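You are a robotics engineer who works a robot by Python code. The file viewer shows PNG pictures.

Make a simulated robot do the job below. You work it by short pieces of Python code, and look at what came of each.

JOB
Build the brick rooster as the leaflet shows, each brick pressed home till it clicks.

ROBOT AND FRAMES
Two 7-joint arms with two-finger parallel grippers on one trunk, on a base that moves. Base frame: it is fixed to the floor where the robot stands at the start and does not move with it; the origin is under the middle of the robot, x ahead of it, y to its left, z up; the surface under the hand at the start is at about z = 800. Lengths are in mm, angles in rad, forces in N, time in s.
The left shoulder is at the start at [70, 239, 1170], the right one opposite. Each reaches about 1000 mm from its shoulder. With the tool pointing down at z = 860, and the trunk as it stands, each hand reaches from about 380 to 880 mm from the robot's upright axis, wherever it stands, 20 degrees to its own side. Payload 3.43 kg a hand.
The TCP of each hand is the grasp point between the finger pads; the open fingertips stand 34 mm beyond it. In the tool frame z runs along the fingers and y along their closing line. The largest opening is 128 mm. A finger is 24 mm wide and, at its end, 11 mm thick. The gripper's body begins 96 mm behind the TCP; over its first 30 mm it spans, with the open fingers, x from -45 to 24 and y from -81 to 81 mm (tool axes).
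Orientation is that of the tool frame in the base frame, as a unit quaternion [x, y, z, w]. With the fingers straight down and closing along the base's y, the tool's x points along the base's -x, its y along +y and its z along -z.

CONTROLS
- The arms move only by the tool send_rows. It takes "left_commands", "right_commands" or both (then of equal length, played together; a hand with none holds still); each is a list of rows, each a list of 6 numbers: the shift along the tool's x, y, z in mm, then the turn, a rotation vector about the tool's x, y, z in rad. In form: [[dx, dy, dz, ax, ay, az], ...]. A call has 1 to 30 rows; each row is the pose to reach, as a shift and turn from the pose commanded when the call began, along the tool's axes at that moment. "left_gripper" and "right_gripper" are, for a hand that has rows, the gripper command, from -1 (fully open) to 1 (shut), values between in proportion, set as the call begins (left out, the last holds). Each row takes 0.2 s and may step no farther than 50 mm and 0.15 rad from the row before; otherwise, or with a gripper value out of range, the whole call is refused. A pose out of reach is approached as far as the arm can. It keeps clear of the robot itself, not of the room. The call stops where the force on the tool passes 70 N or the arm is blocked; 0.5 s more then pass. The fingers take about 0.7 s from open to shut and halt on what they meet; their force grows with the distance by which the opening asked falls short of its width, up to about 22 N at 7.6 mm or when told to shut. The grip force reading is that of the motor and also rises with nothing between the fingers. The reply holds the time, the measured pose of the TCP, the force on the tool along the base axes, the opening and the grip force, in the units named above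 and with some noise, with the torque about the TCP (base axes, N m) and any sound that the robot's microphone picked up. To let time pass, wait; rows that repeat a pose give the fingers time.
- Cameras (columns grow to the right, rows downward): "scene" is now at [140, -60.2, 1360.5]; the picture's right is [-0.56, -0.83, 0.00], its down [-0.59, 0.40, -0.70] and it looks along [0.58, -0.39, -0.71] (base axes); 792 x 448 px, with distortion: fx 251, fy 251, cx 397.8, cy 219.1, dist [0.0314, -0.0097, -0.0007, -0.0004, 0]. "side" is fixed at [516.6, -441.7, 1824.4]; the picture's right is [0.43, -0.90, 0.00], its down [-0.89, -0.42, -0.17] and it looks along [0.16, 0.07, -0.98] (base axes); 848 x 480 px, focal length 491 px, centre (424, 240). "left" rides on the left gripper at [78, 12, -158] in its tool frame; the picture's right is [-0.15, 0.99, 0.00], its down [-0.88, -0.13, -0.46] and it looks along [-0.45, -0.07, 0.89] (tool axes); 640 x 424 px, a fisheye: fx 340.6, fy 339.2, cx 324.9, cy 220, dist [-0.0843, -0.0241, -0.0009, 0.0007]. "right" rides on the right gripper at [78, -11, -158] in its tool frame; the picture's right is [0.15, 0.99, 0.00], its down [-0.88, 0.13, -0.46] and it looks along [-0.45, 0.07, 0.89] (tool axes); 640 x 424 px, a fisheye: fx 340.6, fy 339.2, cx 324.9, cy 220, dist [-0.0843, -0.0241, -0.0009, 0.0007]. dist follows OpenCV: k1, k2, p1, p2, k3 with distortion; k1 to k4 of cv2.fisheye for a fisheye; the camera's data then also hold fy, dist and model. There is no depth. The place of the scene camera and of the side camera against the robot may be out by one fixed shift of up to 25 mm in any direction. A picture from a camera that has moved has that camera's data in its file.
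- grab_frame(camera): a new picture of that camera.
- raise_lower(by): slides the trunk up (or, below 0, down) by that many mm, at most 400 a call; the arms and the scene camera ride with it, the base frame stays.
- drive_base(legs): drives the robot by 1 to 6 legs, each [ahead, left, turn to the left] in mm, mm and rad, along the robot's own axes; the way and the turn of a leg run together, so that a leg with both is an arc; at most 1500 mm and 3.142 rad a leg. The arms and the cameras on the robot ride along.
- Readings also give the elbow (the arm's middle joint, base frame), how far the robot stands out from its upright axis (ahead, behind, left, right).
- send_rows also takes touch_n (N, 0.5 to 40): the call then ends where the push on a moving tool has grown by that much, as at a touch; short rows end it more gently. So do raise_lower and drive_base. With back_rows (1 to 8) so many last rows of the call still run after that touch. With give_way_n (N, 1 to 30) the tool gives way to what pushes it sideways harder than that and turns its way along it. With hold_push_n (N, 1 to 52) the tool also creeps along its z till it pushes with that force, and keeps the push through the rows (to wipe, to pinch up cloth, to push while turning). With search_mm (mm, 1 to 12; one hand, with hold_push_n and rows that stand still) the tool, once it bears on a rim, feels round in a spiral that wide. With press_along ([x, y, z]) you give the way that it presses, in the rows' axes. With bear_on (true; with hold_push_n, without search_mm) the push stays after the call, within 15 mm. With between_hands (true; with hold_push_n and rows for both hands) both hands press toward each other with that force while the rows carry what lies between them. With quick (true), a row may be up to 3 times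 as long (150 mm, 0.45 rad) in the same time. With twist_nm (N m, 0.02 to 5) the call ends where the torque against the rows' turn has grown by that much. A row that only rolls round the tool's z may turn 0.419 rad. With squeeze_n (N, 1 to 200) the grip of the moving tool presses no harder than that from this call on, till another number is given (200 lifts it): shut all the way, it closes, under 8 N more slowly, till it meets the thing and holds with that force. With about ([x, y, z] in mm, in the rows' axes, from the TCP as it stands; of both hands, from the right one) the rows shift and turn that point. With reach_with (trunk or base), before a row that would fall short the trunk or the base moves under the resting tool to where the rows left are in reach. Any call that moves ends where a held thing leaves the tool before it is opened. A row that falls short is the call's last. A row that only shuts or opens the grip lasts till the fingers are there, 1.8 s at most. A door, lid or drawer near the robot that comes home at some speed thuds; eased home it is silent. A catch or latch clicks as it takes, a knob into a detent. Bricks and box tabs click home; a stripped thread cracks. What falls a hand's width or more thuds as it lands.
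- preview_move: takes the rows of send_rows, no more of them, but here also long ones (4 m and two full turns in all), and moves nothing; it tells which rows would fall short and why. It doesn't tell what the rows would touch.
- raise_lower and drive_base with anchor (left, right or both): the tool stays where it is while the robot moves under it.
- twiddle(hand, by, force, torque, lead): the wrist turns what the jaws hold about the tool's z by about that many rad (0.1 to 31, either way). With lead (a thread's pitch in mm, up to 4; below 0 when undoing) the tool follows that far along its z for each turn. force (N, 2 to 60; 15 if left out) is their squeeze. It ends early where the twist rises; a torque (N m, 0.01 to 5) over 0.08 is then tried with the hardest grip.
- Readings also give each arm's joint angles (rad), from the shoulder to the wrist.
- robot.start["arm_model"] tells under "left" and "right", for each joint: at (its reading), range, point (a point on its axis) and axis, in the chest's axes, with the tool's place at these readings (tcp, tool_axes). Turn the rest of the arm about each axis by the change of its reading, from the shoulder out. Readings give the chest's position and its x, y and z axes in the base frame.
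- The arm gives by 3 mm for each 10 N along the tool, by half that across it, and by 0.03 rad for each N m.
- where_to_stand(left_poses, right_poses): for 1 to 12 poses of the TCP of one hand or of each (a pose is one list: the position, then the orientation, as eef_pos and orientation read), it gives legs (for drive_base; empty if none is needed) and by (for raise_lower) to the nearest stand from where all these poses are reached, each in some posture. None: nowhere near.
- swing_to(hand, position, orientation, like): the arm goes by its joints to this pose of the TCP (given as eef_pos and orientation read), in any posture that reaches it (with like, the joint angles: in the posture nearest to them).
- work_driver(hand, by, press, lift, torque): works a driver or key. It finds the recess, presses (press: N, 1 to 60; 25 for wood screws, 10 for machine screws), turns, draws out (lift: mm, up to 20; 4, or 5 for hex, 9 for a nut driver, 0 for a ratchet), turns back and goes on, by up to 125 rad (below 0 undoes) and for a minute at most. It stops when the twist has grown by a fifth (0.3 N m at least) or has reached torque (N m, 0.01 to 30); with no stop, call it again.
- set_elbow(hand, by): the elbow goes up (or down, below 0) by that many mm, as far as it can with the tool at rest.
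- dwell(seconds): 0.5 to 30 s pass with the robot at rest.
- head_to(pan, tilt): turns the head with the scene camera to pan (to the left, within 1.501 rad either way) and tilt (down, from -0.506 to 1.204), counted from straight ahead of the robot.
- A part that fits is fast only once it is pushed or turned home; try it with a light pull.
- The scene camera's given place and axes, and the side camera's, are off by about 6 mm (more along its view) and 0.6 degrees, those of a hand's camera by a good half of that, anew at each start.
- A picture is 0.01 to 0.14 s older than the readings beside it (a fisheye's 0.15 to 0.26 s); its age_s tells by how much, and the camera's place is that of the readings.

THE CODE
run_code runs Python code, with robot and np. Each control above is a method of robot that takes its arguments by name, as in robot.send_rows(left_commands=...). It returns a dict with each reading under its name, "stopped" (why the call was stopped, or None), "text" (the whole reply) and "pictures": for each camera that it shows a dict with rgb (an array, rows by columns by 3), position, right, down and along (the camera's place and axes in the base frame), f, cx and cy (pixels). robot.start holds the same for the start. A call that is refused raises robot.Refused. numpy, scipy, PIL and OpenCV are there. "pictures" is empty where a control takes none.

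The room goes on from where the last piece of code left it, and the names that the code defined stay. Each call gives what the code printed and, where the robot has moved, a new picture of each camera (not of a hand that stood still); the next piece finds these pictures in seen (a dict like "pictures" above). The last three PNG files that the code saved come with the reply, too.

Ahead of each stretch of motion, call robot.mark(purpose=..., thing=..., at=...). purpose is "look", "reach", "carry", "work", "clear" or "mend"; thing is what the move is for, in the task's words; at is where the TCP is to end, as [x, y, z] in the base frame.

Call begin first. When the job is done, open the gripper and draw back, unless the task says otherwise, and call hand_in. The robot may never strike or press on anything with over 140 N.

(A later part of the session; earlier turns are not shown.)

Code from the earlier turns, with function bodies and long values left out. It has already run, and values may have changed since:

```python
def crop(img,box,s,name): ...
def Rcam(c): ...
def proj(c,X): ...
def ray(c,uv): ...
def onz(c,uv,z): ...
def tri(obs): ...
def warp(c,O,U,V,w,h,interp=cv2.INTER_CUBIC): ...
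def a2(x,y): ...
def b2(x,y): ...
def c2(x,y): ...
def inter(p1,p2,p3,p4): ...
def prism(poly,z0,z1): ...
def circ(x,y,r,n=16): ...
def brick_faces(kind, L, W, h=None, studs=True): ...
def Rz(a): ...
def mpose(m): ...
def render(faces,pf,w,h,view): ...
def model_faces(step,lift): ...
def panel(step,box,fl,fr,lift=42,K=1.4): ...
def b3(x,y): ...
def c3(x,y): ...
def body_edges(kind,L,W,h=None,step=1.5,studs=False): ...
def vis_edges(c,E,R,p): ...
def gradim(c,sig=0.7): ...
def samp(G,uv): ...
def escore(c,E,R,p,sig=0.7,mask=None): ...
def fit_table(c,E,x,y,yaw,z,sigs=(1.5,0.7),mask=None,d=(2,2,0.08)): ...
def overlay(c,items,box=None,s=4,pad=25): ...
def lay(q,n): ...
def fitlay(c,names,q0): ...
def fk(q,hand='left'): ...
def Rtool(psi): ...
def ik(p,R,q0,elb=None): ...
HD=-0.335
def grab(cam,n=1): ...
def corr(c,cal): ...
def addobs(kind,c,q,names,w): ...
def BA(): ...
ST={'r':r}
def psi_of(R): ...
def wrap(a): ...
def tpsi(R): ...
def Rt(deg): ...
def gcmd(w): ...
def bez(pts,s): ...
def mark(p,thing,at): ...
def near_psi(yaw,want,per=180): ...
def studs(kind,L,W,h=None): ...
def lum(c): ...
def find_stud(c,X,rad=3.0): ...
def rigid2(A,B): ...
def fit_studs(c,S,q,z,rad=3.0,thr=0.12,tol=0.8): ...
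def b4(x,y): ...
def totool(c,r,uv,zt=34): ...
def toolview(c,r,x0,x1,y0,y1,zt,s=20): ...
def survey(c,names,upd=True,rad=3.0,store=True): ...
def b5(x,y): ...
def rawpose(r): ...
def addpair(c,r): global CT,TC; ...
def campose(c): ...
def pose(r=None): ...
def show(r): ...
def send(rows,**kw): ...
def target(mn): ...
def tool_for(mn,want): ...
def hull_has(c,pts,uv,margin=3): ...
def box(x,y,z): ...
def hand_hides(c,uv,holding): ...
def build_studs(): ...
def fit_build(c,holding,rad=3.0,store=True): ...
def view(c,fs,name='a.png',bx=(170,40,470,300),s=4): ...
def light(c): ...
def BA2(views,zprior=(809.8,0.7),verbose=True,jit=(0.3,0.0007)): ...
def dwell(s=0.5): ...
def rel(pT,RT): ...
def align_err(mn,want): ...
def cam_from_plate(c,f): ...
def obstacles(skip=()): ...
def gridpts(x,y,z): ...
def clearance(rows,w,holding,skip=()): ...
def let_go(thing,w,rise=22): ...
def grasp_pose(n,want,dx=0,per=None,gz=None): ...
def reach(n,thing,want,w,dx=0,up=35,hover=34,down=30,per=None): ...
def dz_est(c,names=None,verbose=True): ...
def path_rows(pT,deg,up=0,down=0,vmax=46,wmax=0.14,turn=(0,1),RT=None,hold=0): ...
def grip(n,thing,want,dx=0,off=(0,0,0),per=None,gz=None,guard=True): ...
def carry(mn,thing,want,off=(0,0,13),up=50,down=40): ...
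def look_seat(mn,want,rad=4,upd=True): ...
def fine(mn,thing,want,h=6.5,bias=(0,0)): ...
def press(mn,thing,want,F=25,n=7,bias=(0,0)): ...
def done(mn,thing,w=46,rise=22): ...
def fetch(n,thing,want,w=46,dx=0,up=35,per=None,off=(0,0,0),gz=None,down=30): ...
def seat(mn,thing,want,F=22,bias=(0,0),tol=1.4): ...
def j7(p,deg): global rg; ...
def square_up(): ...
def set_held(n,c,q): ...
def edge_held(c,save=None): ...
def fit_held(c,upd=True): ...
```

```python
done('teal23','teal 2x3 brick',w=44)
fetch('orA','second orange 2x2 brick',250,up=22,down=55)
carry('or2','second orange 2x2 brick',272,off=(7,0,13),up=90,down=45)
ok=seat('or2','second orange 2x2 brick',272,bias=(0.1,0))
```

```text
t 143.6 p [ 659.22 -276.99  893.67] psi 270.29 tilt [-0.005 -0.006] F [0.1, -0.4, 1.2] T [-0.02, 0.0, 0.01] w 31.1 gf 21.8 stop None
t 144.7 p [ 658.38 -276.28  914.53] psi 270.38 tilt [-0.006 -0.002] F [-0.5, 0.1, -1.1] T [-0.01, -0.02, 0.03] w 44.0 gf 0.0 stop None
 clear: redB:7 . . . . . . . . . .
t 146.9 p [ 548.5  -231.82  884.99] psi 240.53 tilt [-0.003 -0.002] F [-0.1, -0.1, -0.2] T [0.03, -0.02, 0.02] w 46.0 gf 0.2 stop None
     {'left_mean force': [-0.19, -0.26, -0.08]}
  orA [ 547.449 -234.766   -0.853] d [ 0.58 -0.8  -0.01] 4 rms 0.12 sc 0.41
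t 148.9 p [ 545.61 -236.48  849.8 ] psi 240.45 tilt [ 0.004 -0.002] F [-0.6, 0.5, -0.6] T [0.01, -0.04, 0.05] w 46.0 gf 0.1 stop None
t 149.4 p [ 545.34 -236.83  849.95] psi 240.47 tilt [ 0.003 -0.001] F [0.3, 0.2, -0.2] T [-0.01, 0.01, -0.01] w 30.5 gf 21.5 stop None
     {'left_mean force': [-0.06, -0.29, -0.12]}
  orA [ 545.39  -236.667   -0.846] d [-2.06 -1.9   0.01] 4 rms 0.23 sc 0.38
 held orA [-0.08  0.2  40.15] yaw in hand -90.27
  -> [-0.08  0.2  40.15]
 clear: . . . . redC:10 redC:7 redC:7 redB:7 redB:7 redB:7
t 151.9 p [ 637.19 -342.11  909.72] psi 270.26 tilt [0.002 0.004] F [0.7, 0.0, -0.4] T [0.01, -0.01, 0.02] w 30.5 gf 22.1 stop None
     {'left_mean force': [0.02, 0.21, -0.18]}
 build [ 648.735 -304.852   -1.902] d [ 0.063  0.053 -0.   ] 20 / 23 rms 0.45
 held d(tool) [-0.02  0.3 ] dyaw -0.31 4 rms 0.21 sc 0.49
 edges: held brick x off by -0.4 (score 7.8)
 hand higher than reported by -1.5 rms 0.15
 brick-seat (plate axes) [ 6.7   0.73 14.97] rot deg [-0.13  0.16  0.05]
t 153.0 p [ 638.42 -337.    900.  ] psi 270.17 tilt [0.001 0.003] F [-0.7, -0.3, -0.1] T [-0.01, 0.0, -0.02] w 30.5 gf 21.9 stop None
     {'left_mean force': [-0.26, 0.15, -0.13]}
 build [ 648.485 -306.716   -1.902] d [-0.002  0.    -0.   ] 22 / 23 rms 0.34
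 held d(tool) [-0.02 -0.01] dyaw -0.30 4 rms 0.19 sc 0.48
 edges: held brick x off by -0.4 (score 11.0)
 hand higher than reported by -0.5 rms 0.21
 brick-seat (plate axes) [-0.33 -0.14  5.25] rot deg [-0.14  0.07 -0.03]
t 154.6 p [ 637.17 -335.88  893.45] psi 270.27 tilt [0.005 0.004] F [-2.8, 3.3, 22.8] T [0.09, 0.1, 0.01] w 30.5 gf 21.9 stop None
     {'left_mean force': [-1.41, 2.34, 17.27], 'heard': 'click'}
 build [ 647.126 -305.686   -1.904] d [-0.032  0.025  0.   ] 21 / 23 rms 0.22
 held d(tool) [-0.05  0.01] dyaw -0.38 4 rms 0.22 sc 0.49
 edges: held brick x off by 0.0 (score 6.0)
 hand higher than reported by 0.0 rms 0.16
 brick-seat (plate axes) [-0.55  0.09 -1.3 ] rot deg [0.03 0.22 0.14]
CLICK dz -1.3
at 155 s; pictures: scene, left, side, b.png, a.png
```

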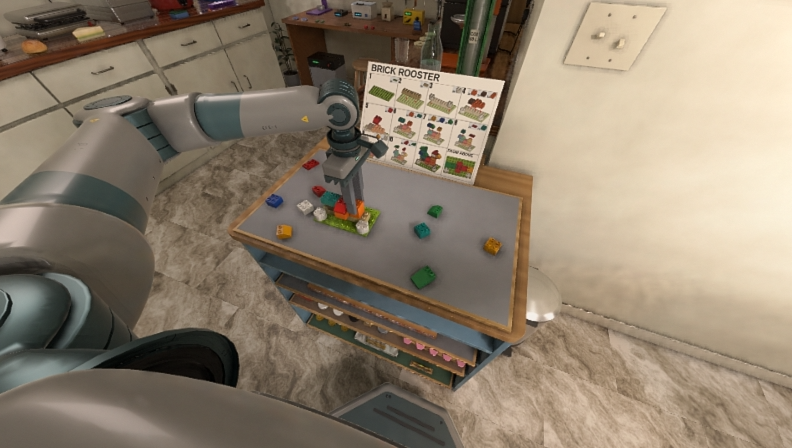

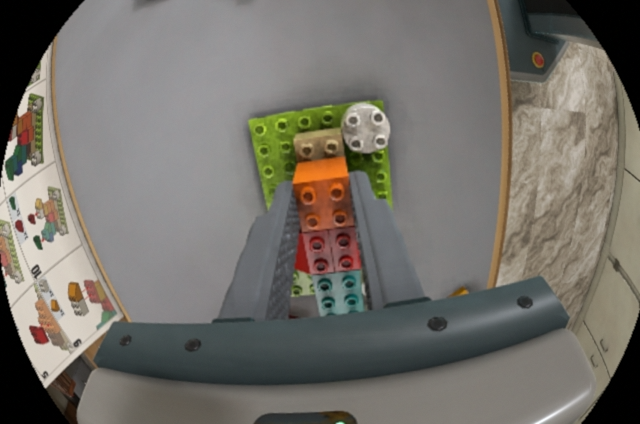

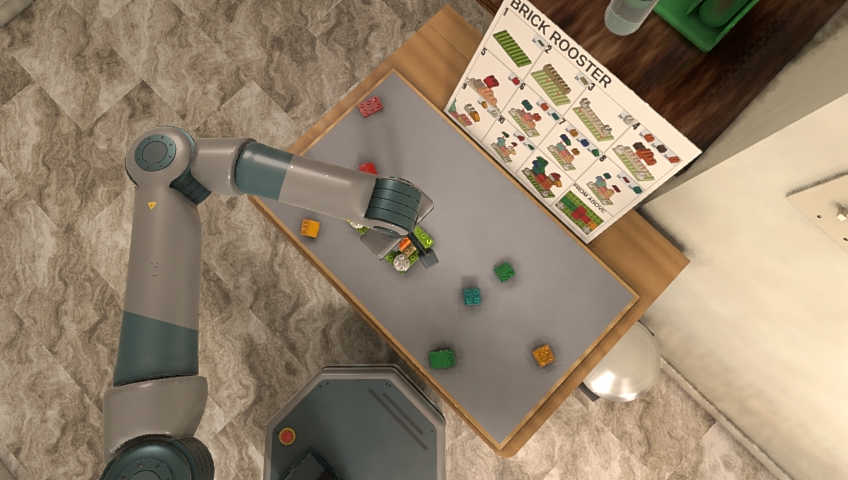

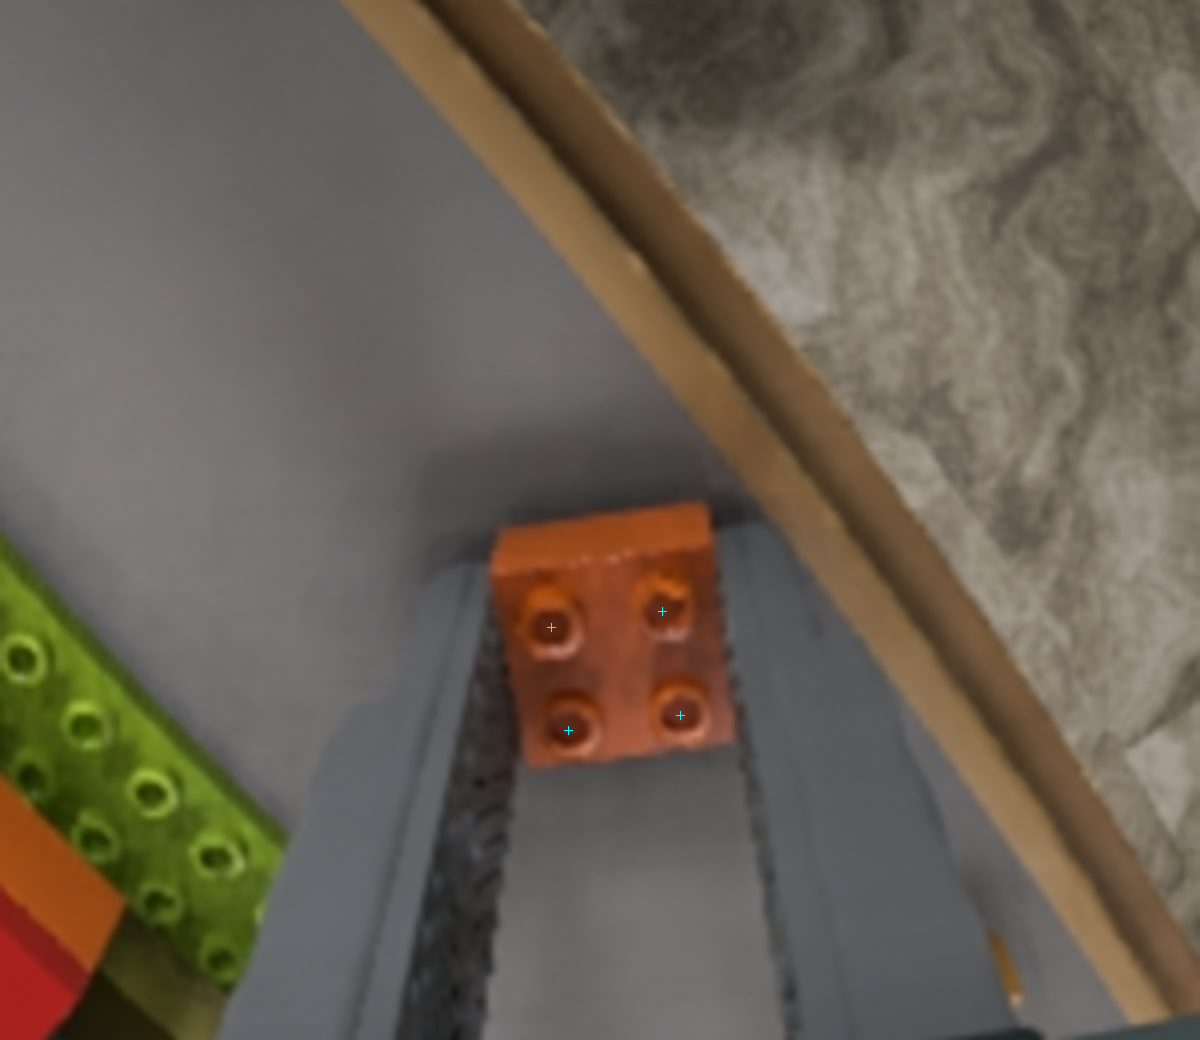

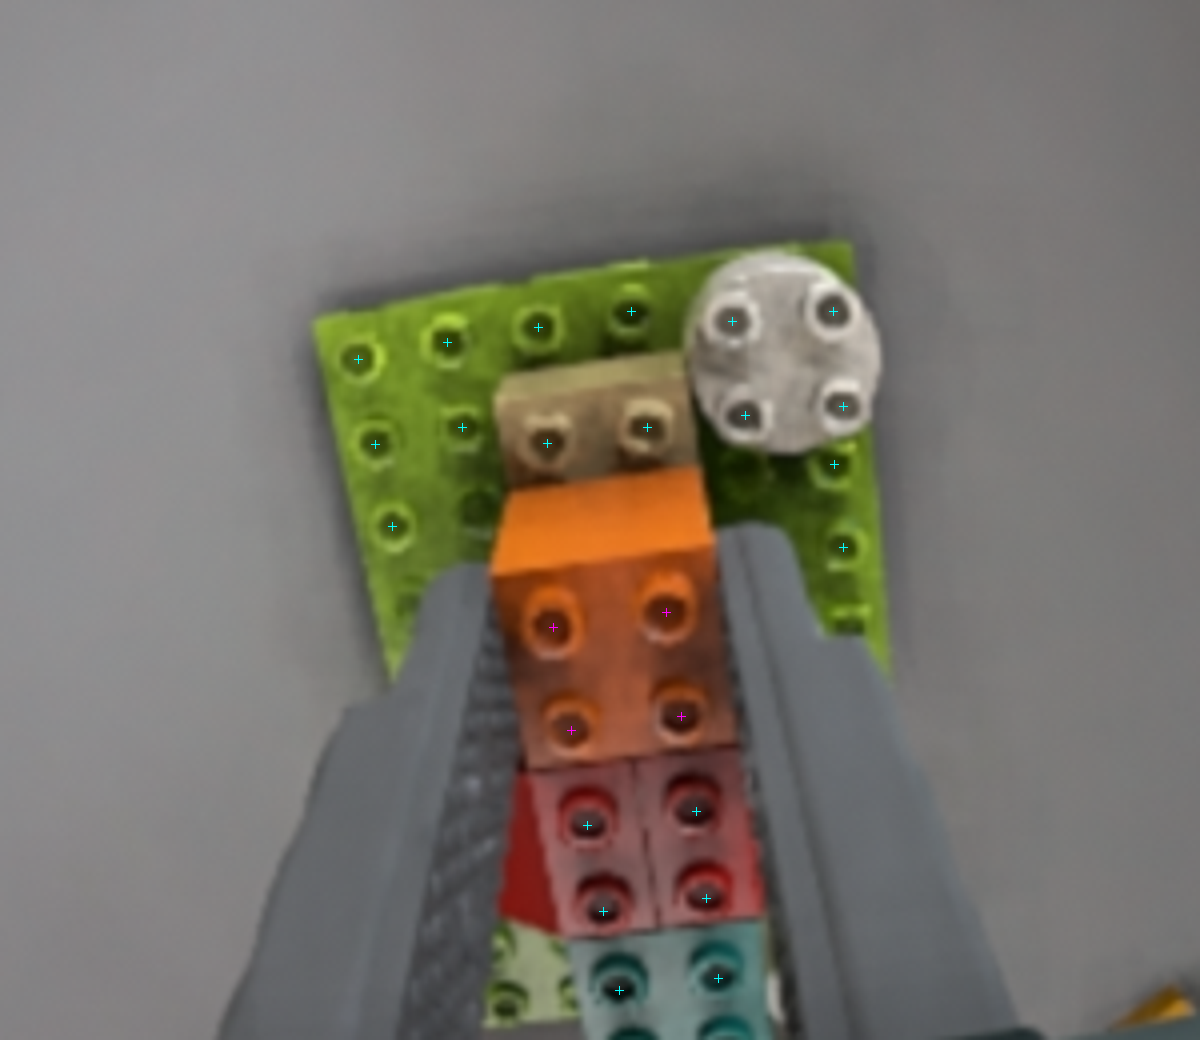

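```python
done('or2','second orange 2x2 brick',w=44)
pT,ps=grasp_pose('gs22',436,-2); rows=path_rows(pT+[0,0,34],ps,up=20,down=60,turn=(0.1,0.9),hold=2)
print(len(rows),robot.preview_move(left_commands=[list(map(float,x)) for x in rows])['text'])
fetch('gs22','green 2x2 slope',436,dx=-2,up=20,down=60)
carry('gs22','green 2x2 slope',272,off=(0,0,13),up=115,down=40)
```

```text
t 155.2 p [ 638.26 -336.48  894.65] psi 270.21 tilt [0.003 0.005] F [-1.8, 0.9, 2.1] T [0.01, -0.07, 0.02] w 30.5 gf 21.5 stop None
t 156.5 p [ 637.17 -337.64  916.26] psi 270.19 tilt [0.002 0.006] F [-0.6, -0.3, -0.6] T [0.05, -0.03, 0.01] w 44.7 gf 0.1 stop None
28 every row is in reach
 clear: orA:9 orA:15 . . . . . . . . . . . . . . . . . . . . . . . . . .
t 162.1 p [ 669.47 -552.97  885.68] psi 436.01 tilt [-0.001 -0.004] F [0.6, 0.1, -0.1] T [0.02, 0.02, -0.01] w 45.5 gf 0.1 stop None
     {'left_mean force': [0.18, 0.21, 0.35]}
  gs22 [ 672.484 -551.387    0.99 ] d [ 2.17  0.78 -0.  ] 2 rms 0.04 sc 0.52
t 164.1 p [ 671.78 -554.27  849.21] psi 436.01 tilt [ 0.004 -0.001] F [0.3, 0.5, -0.4] T [-0.02, 0.01, -0.01] w 45.5 gf 0.0 stop None
t 164.7 p [ 671.16 -554.24  849.16] psi 435.99 tilt [0.004 0.001] F [-0.2, -0.9, -0.1] T [0.01, 0.0, 0.01] w 30.5 gf 21.9 stop None
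     {'left_mean force': [0.59, -0.19, 0.05]}
  gs22 [ 672.884 -552.177    0.989] d [ 0.4  -0.79 -0.  ] 2 rms 0.06 sc 0.62
 held gs22 [ 2.57  0.2  39.37] yaw in hand 0.16
  -> [ 2.57  0.18 39.37]
 clear: . . . . . . . . . . . . . . . . . . . . . . teal23:13 teal23:9 teal23:9 teal23:9 teal23:9
t 170.5 p [ 658.95 -272.13  927.16] psi 270.06 tilt [-0.008 -0.005] F [0.0, -0.6, -0.7] T [-0.01, -0.02, 0.0] w 30.5 gf 21.9 stop None
     {'left_mean force': [0.13, -0.11, -0.19]}
 build [ 648.114 -306.543   -1.907] d [-0.001  0.001  0.   ] 31 / 31 rms 0.23
 held d(tool) [0.11 0.27] dyaw -1.07 2 rms 0.05 sc 0.43
 edges: held brick x off by 0.3 (score 6.7)
 hand higher than reported by 1.0 rms 0.13
 brick-seat (plate axes) [-1.21 -1.52 14.01] rot deg [-0.19 -0.27  0.1 ]
at 171 s; pictures: scene, left, side, b.png, a.png
```

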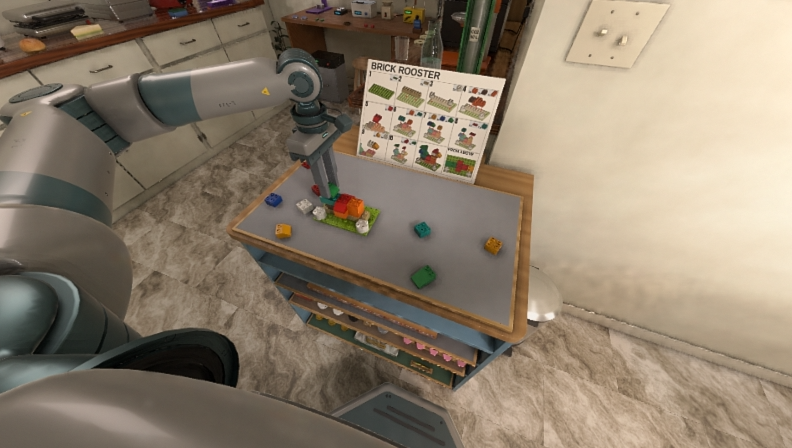

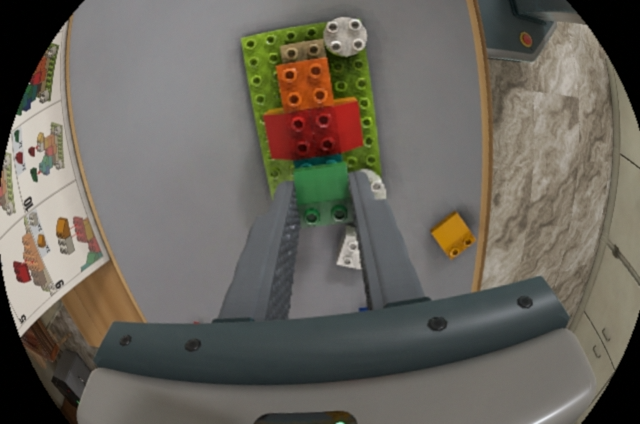

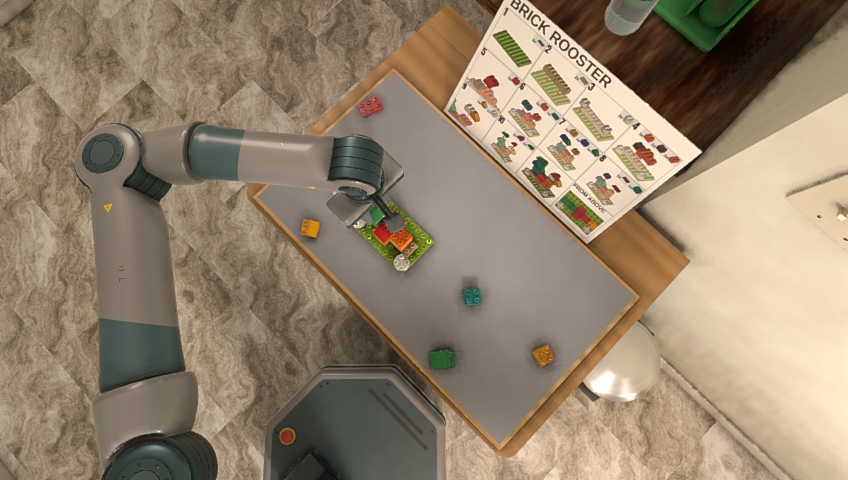

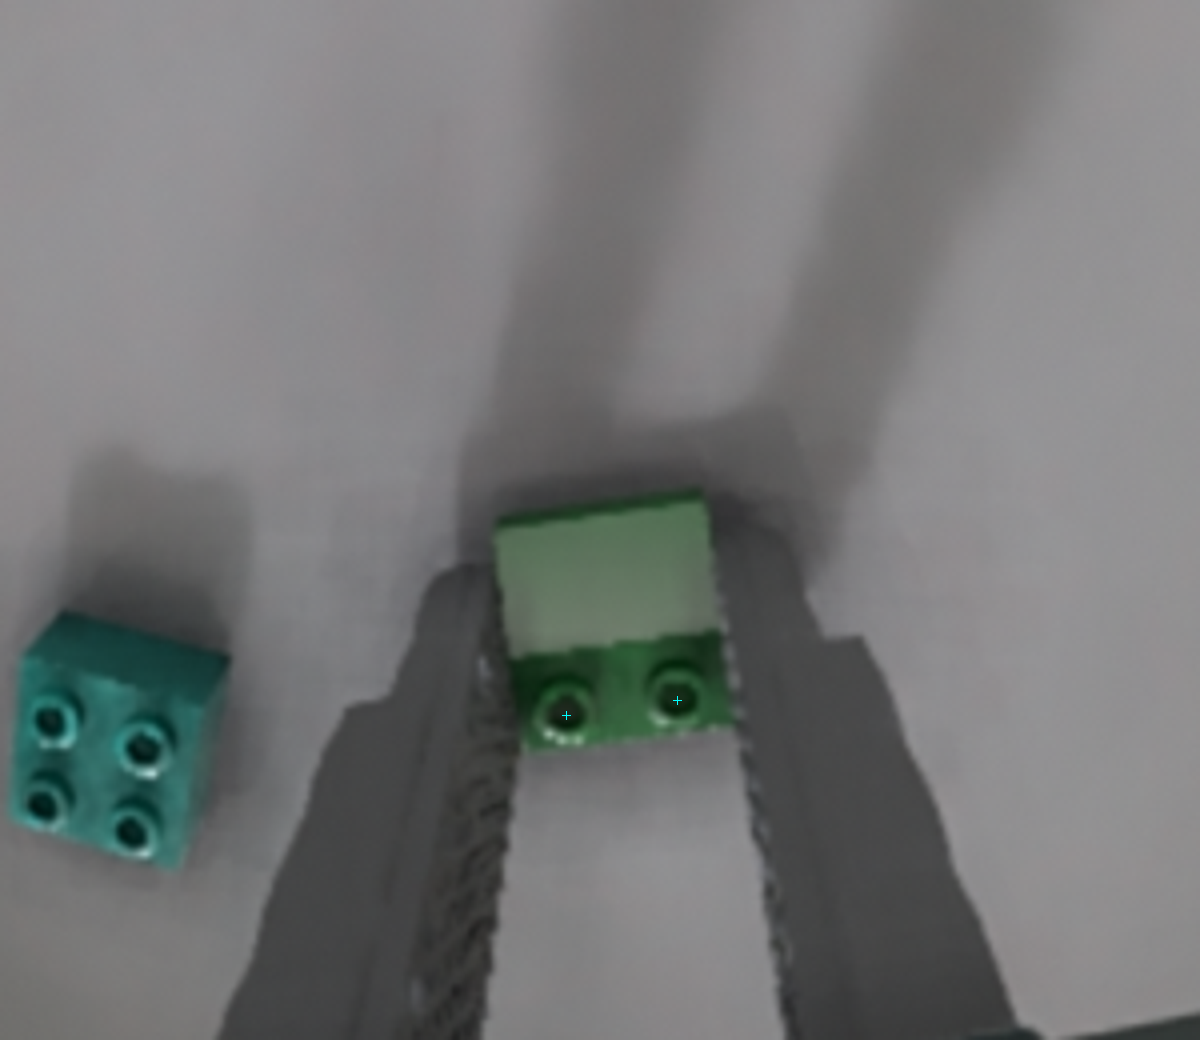

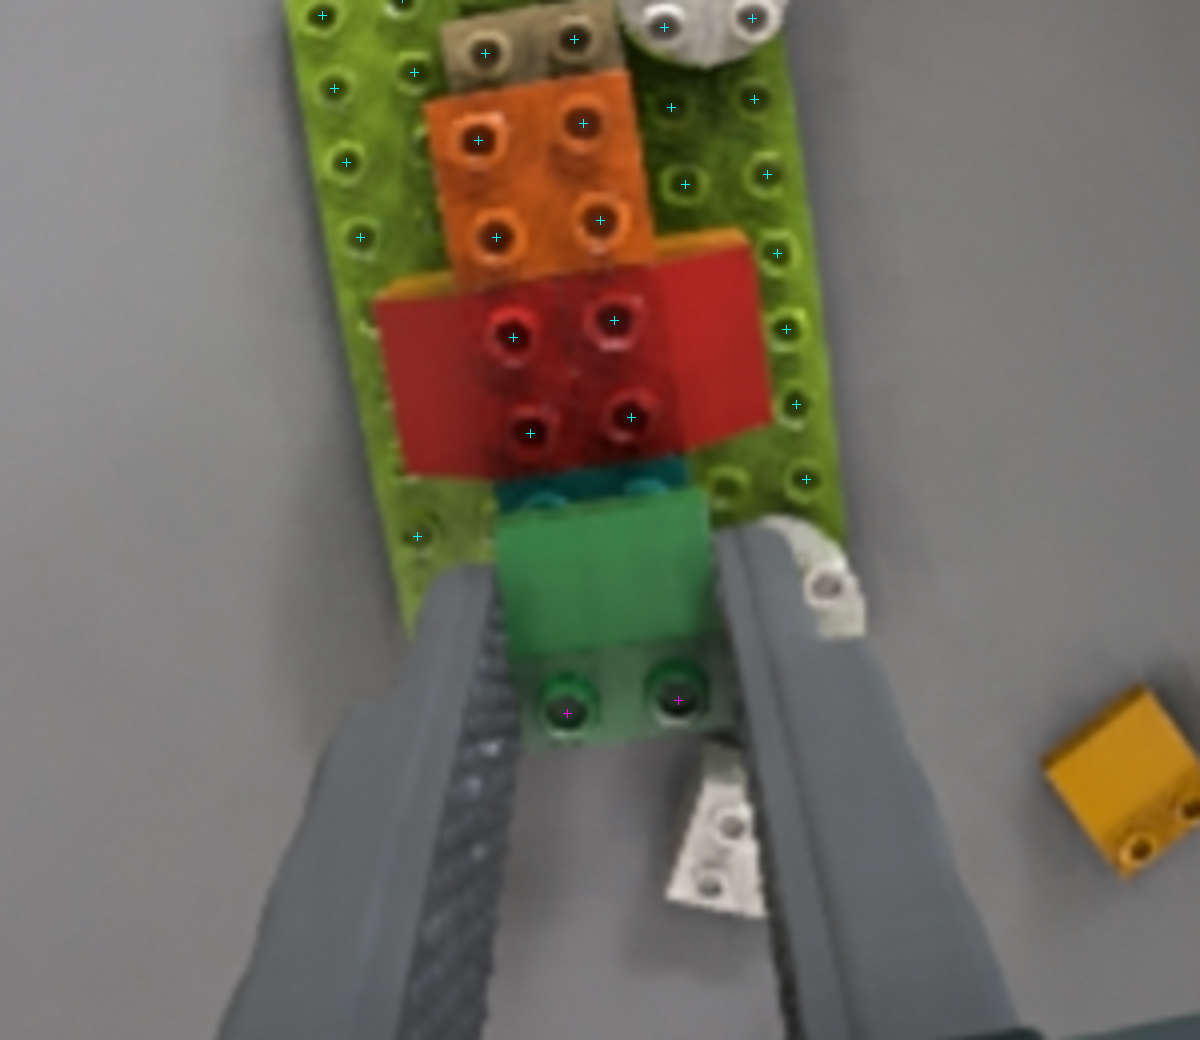

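```python
ok=seat('gs22','green 2x2 slope',272,F=21,bias=(-0.2,0))
```

```text
t 171.6 p [ 658.85 -272.79  918.93] psi 270.20 tilt [ 0.002 -0.003] F [0.7, 0.0, 0.2] T [0.0, -0.02, 0.01] w 30.5 gf 22.2 stop None
     {'left_mean force': [0.42, -0.52, -0.05]}
 build [ 647.196 -305.886   -1.904] d [ 0.004  0.007 -0.   ] 30 / 30 rms 0.38
 held d(tool) [0.09 0.25] dyaw -0.87 2 rms 0.05 sc 0.43
 edges: held brick x off by 3.0 (score 9.2)
 hand higher than reported by 2.0 rms 0.11
 brick-seat (plate axes) [-0.42  0.14  5.77] rot deg [0.32 0.   0.08]
t 173.3 p [ 659.82 -273.91  913.03] psi 270.14 tilt [ 0.004 -0.003] F [-0.8, 3.5, 20.7] T [0.07, 0.07, 0.0] w 30.5 gf 22.0 stop None
     {'left_mean force': [-0.89, 1.58, 14.2], 'heard': 'click'}
 build [ 648.191 -306.422   -1.904] d [-0.     0.001  0.   ] 31 / 31 rms 0.31
 held d(tool) [0.08 0.26] dyaw -0.79 2 rms 0.09 sc 0.43
 edges: held brick x off by 0.6 (score 8.3)
 hand higher than reported by 1.0 rms 0.16
 brick-seat (plate axes) [ 0.1   0.37 -0.13] rot deg [0.46 0.06 0.06]
CLICK dz -0.1
at 173 s; pictures: scene, left, side, a.png
```

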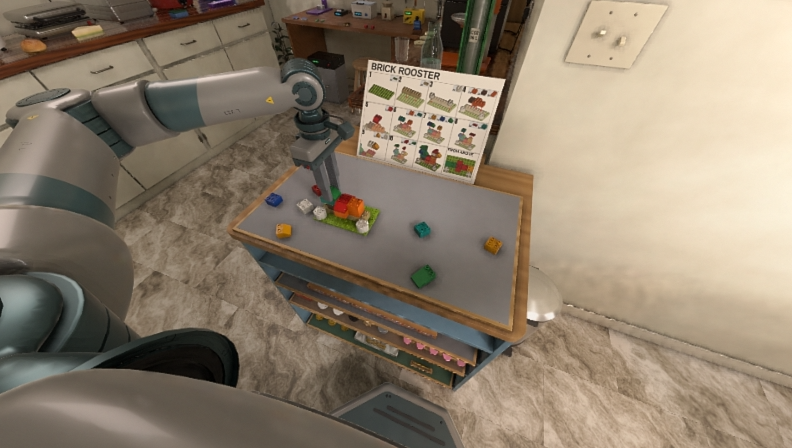

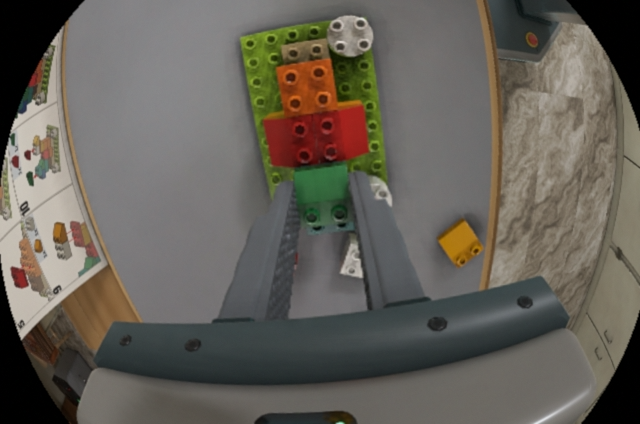

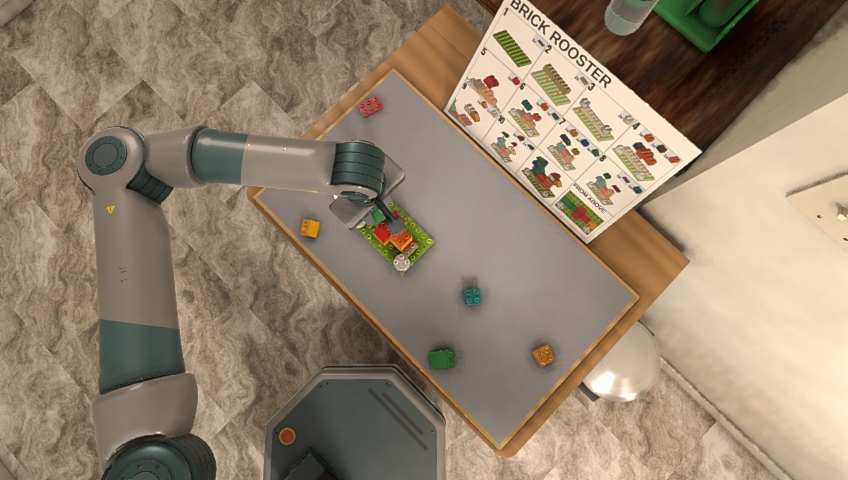

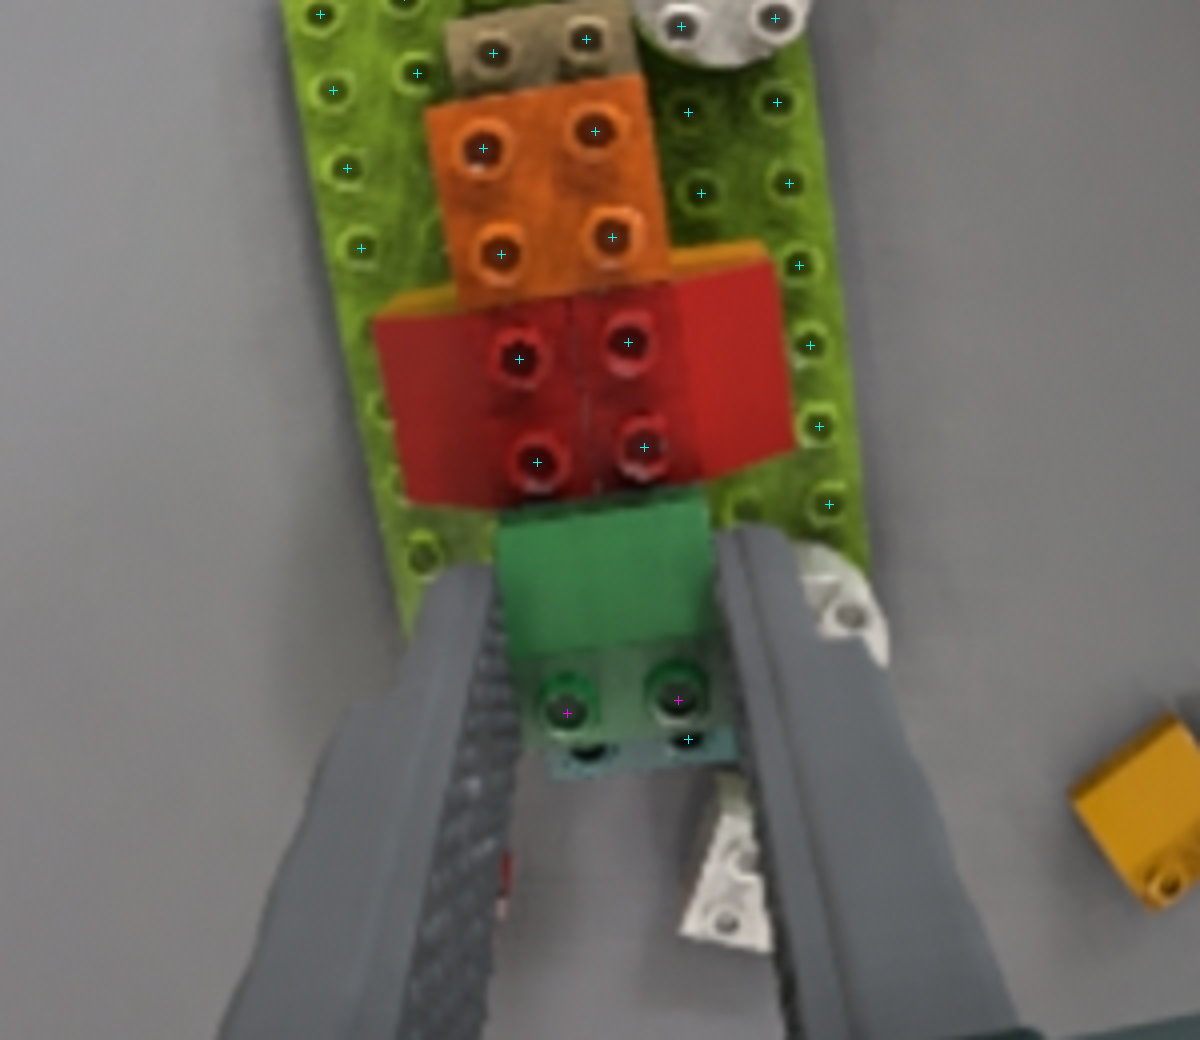

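```python
done('gs22','green 2x2 slope')
fetch('blue','blue 2x2 brick',270,up=20,down=65,off=Rz(np.radians(267)+HD)@[2.5,0,0])
carry('blue','blue 2x2 brick',272,off=(-6,0,13),up=100,down=35)
```

```text
t 173.9 p [ 659.97 -272.86  914.35] psi 270.15 tilt [ 0.002 -0.002] F [-2.0, 0.1, 4.1] T [0.03, -0.06, 0.01] w 30.5 gf 21.7 stop None
t 175.2 p [ 659.06 -273.05  934.53] psi 270.10 tilt [ 0.002 -0.002] F [0.0, 0.1, -0.5] T [0.02, -0.01, -0.04] w 45.8 gf 0.2 stop None
 clear: gs22:9 . . . . . . . . . .
t 177.6 p [693.16 -85.87 885.16] psi 266.71 tilt [0.001 0.005] F [-0.5, -0.4, 0.3] T [0.0, 0.03, -0.02] w 45.8 gf 0.1 stop None
     {'left_mean force': [-0.18, -0.12, -0.05]}
  blue [692.406 -87.148  -0.395] d [-0.27 -0.97  0.  ] 3 rms 0.05 sc 0.24
Traceback (most recent call last):
  File "code50", line 3, in <module>
    fetch('blue','blue 2x2 brick',270,up=20,down=65,off=Rz(np.radians(267)+HD)@[2.5,0,0])
    ~~~~~^^^^^^^^^^^^^^^^^^^^^^^^^^^^^^^^^^^^^^^^^^^^^^^^^^^^^^^^^^^^^^^^^^^^^^^^^^^^^^^^
  File "code29", line 6, in fetch
    assert n in o and len(o[n]['idx'])==len(STU[n]) and np.linalg.norm(POS[n][:2]-q0[:2])<5,'brick not where expected'
           ^^^^^^^^^^^^^^^^^^^^^^^^^^^^^^^^^^^^^^^^^^^^^^^^^^^^^^^^^^^^^^^^^^^^^^^^^^^^^^^^
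AssertionError: brick not where expected
at 178 s; pictures: scene, left, side, a.png
```

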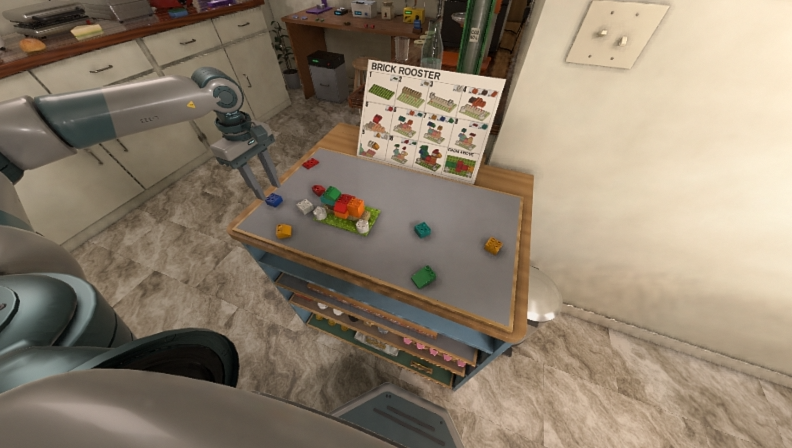

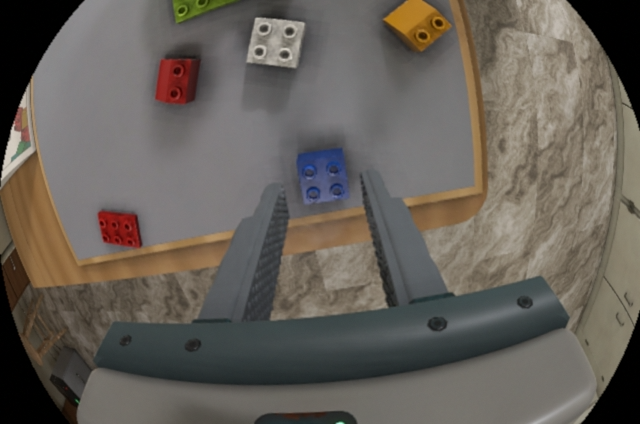

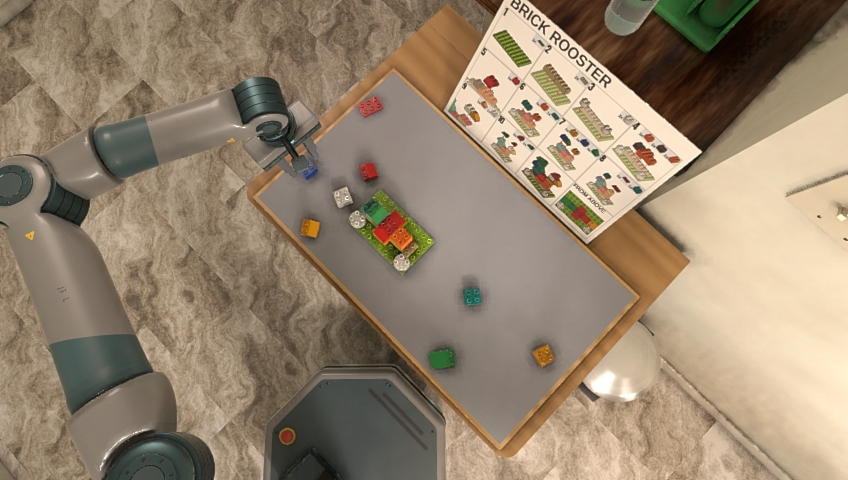

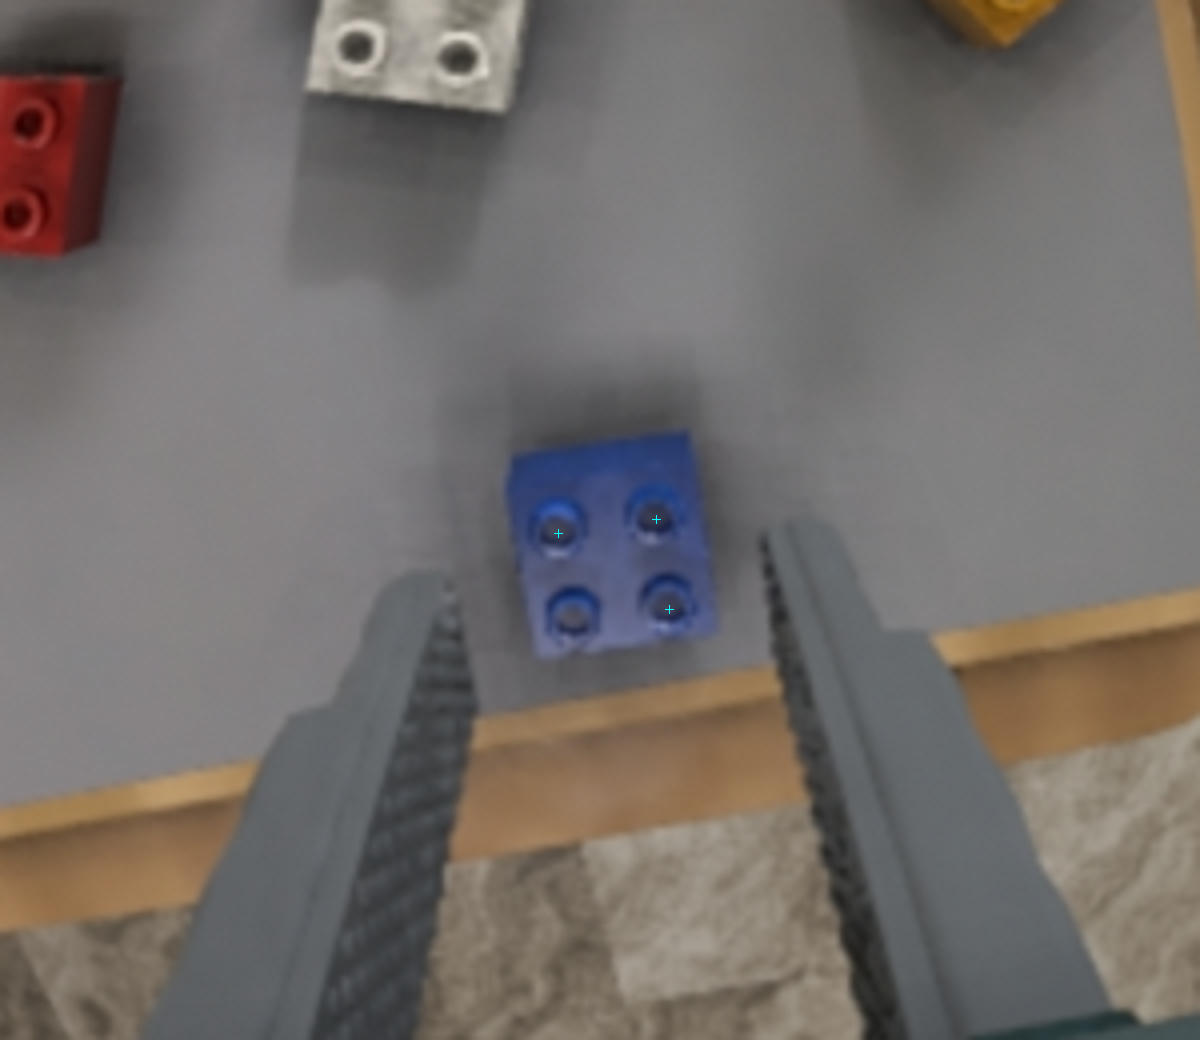

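```python
lblue=ST['c']
o=survey(lblue,['white','redA','beak','rplate'],rad=5,store=False)
grip('blue','blue 2x2 brick',270,off=Rz(np.radians(267)+HD)@[2.5,0,0])
edge_held(ST['c'])
carry('blue','blue 2x2 brick',272,off=(-6,0,13),up=100,down=35)
edge_held(ST['c'],'c.png')
```

```text
white [ 669.178 -183.663   -0.731] d [ 0.07 -1.2   0.  ] 4 rms 0.06 sc 0.64
  redA [ 743.043 -206.729   -0.737] d [ 0.13 -1.3  -0.01] 2 rms 0.12 sc 0.6
  beak [ 581.298 -152.379   -1.314] d [-0.   -1.52 -0.01] 2 rms 0.08 sc 0.71
  rplate [ 878.123 -143.955   -0.641] d [ 0.61 -1.03  0.01] 6 rms 0.28 sc 0.42
t 180.4 p [690.86 -89.85 850.34] psi 266.69 tilt [ 0.002 -0.005] F [-0.7, 0.5, -0.6] T [0.01, 0.02, -0.03] w 45.8 gf 0.1 stop None
t 181.0 p [690.82 -89.86 850.19] psi 266.68 tilt [ 0.001 -0.005] F [0.8, 0.1, 0.6] T [-0.01, 0.0, 0.04] w 30.6 gf 21.7 stop None
     {'left_mean force': [0.4, -0.12, -0.05]}
  blue [688.97  -90.92   -0.406] d [-3.44 -3.77 -0.01] 2 rms 0.25 sc 0.31
 held blue [ 1.53  1.41 40.4 ] yaw in hand -89.24
  -> [ 1.53  1.41 40.4 ]
 edges: held brick x off by 1.4 (score 4.4)
 clear: . . . gs22:14 gs22:6 gs22:6 gs22:6 gs22:6 gs22:6
t 183.3 p [ 672.34 -240.75  928.2 ] psi 269.91 tilt [-0.004 -0.005] F [-0.6, -0.7, -0.2] T [0.01, -0.01, -0.02] w 30.6 gf 21.8 stop None
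     {'left_mean force': [0.17, -0.27, -0.13]}
 build [ 648.252 -306.332   -1.903] d [0.    0.002 0.   ] 31 / 38 rms 0.23
 held d(tool) [-0.   -0.77] dyaw -0.96 2 rms 0.42 sc 0.3
 edges: held brick x off by 2.3 (score 7.7)
 hand higher than reported by 0.0 rms 0.16
 brick-seat (plate axes) [-4.09 -0.14 14.01] rot deg [-0.26 -0.11 -0.22]
 edges: held brick x off by 2.3 (score 7.7)
at 183 s; pictures: scene, left, side, b.png, a.png, c.png
```

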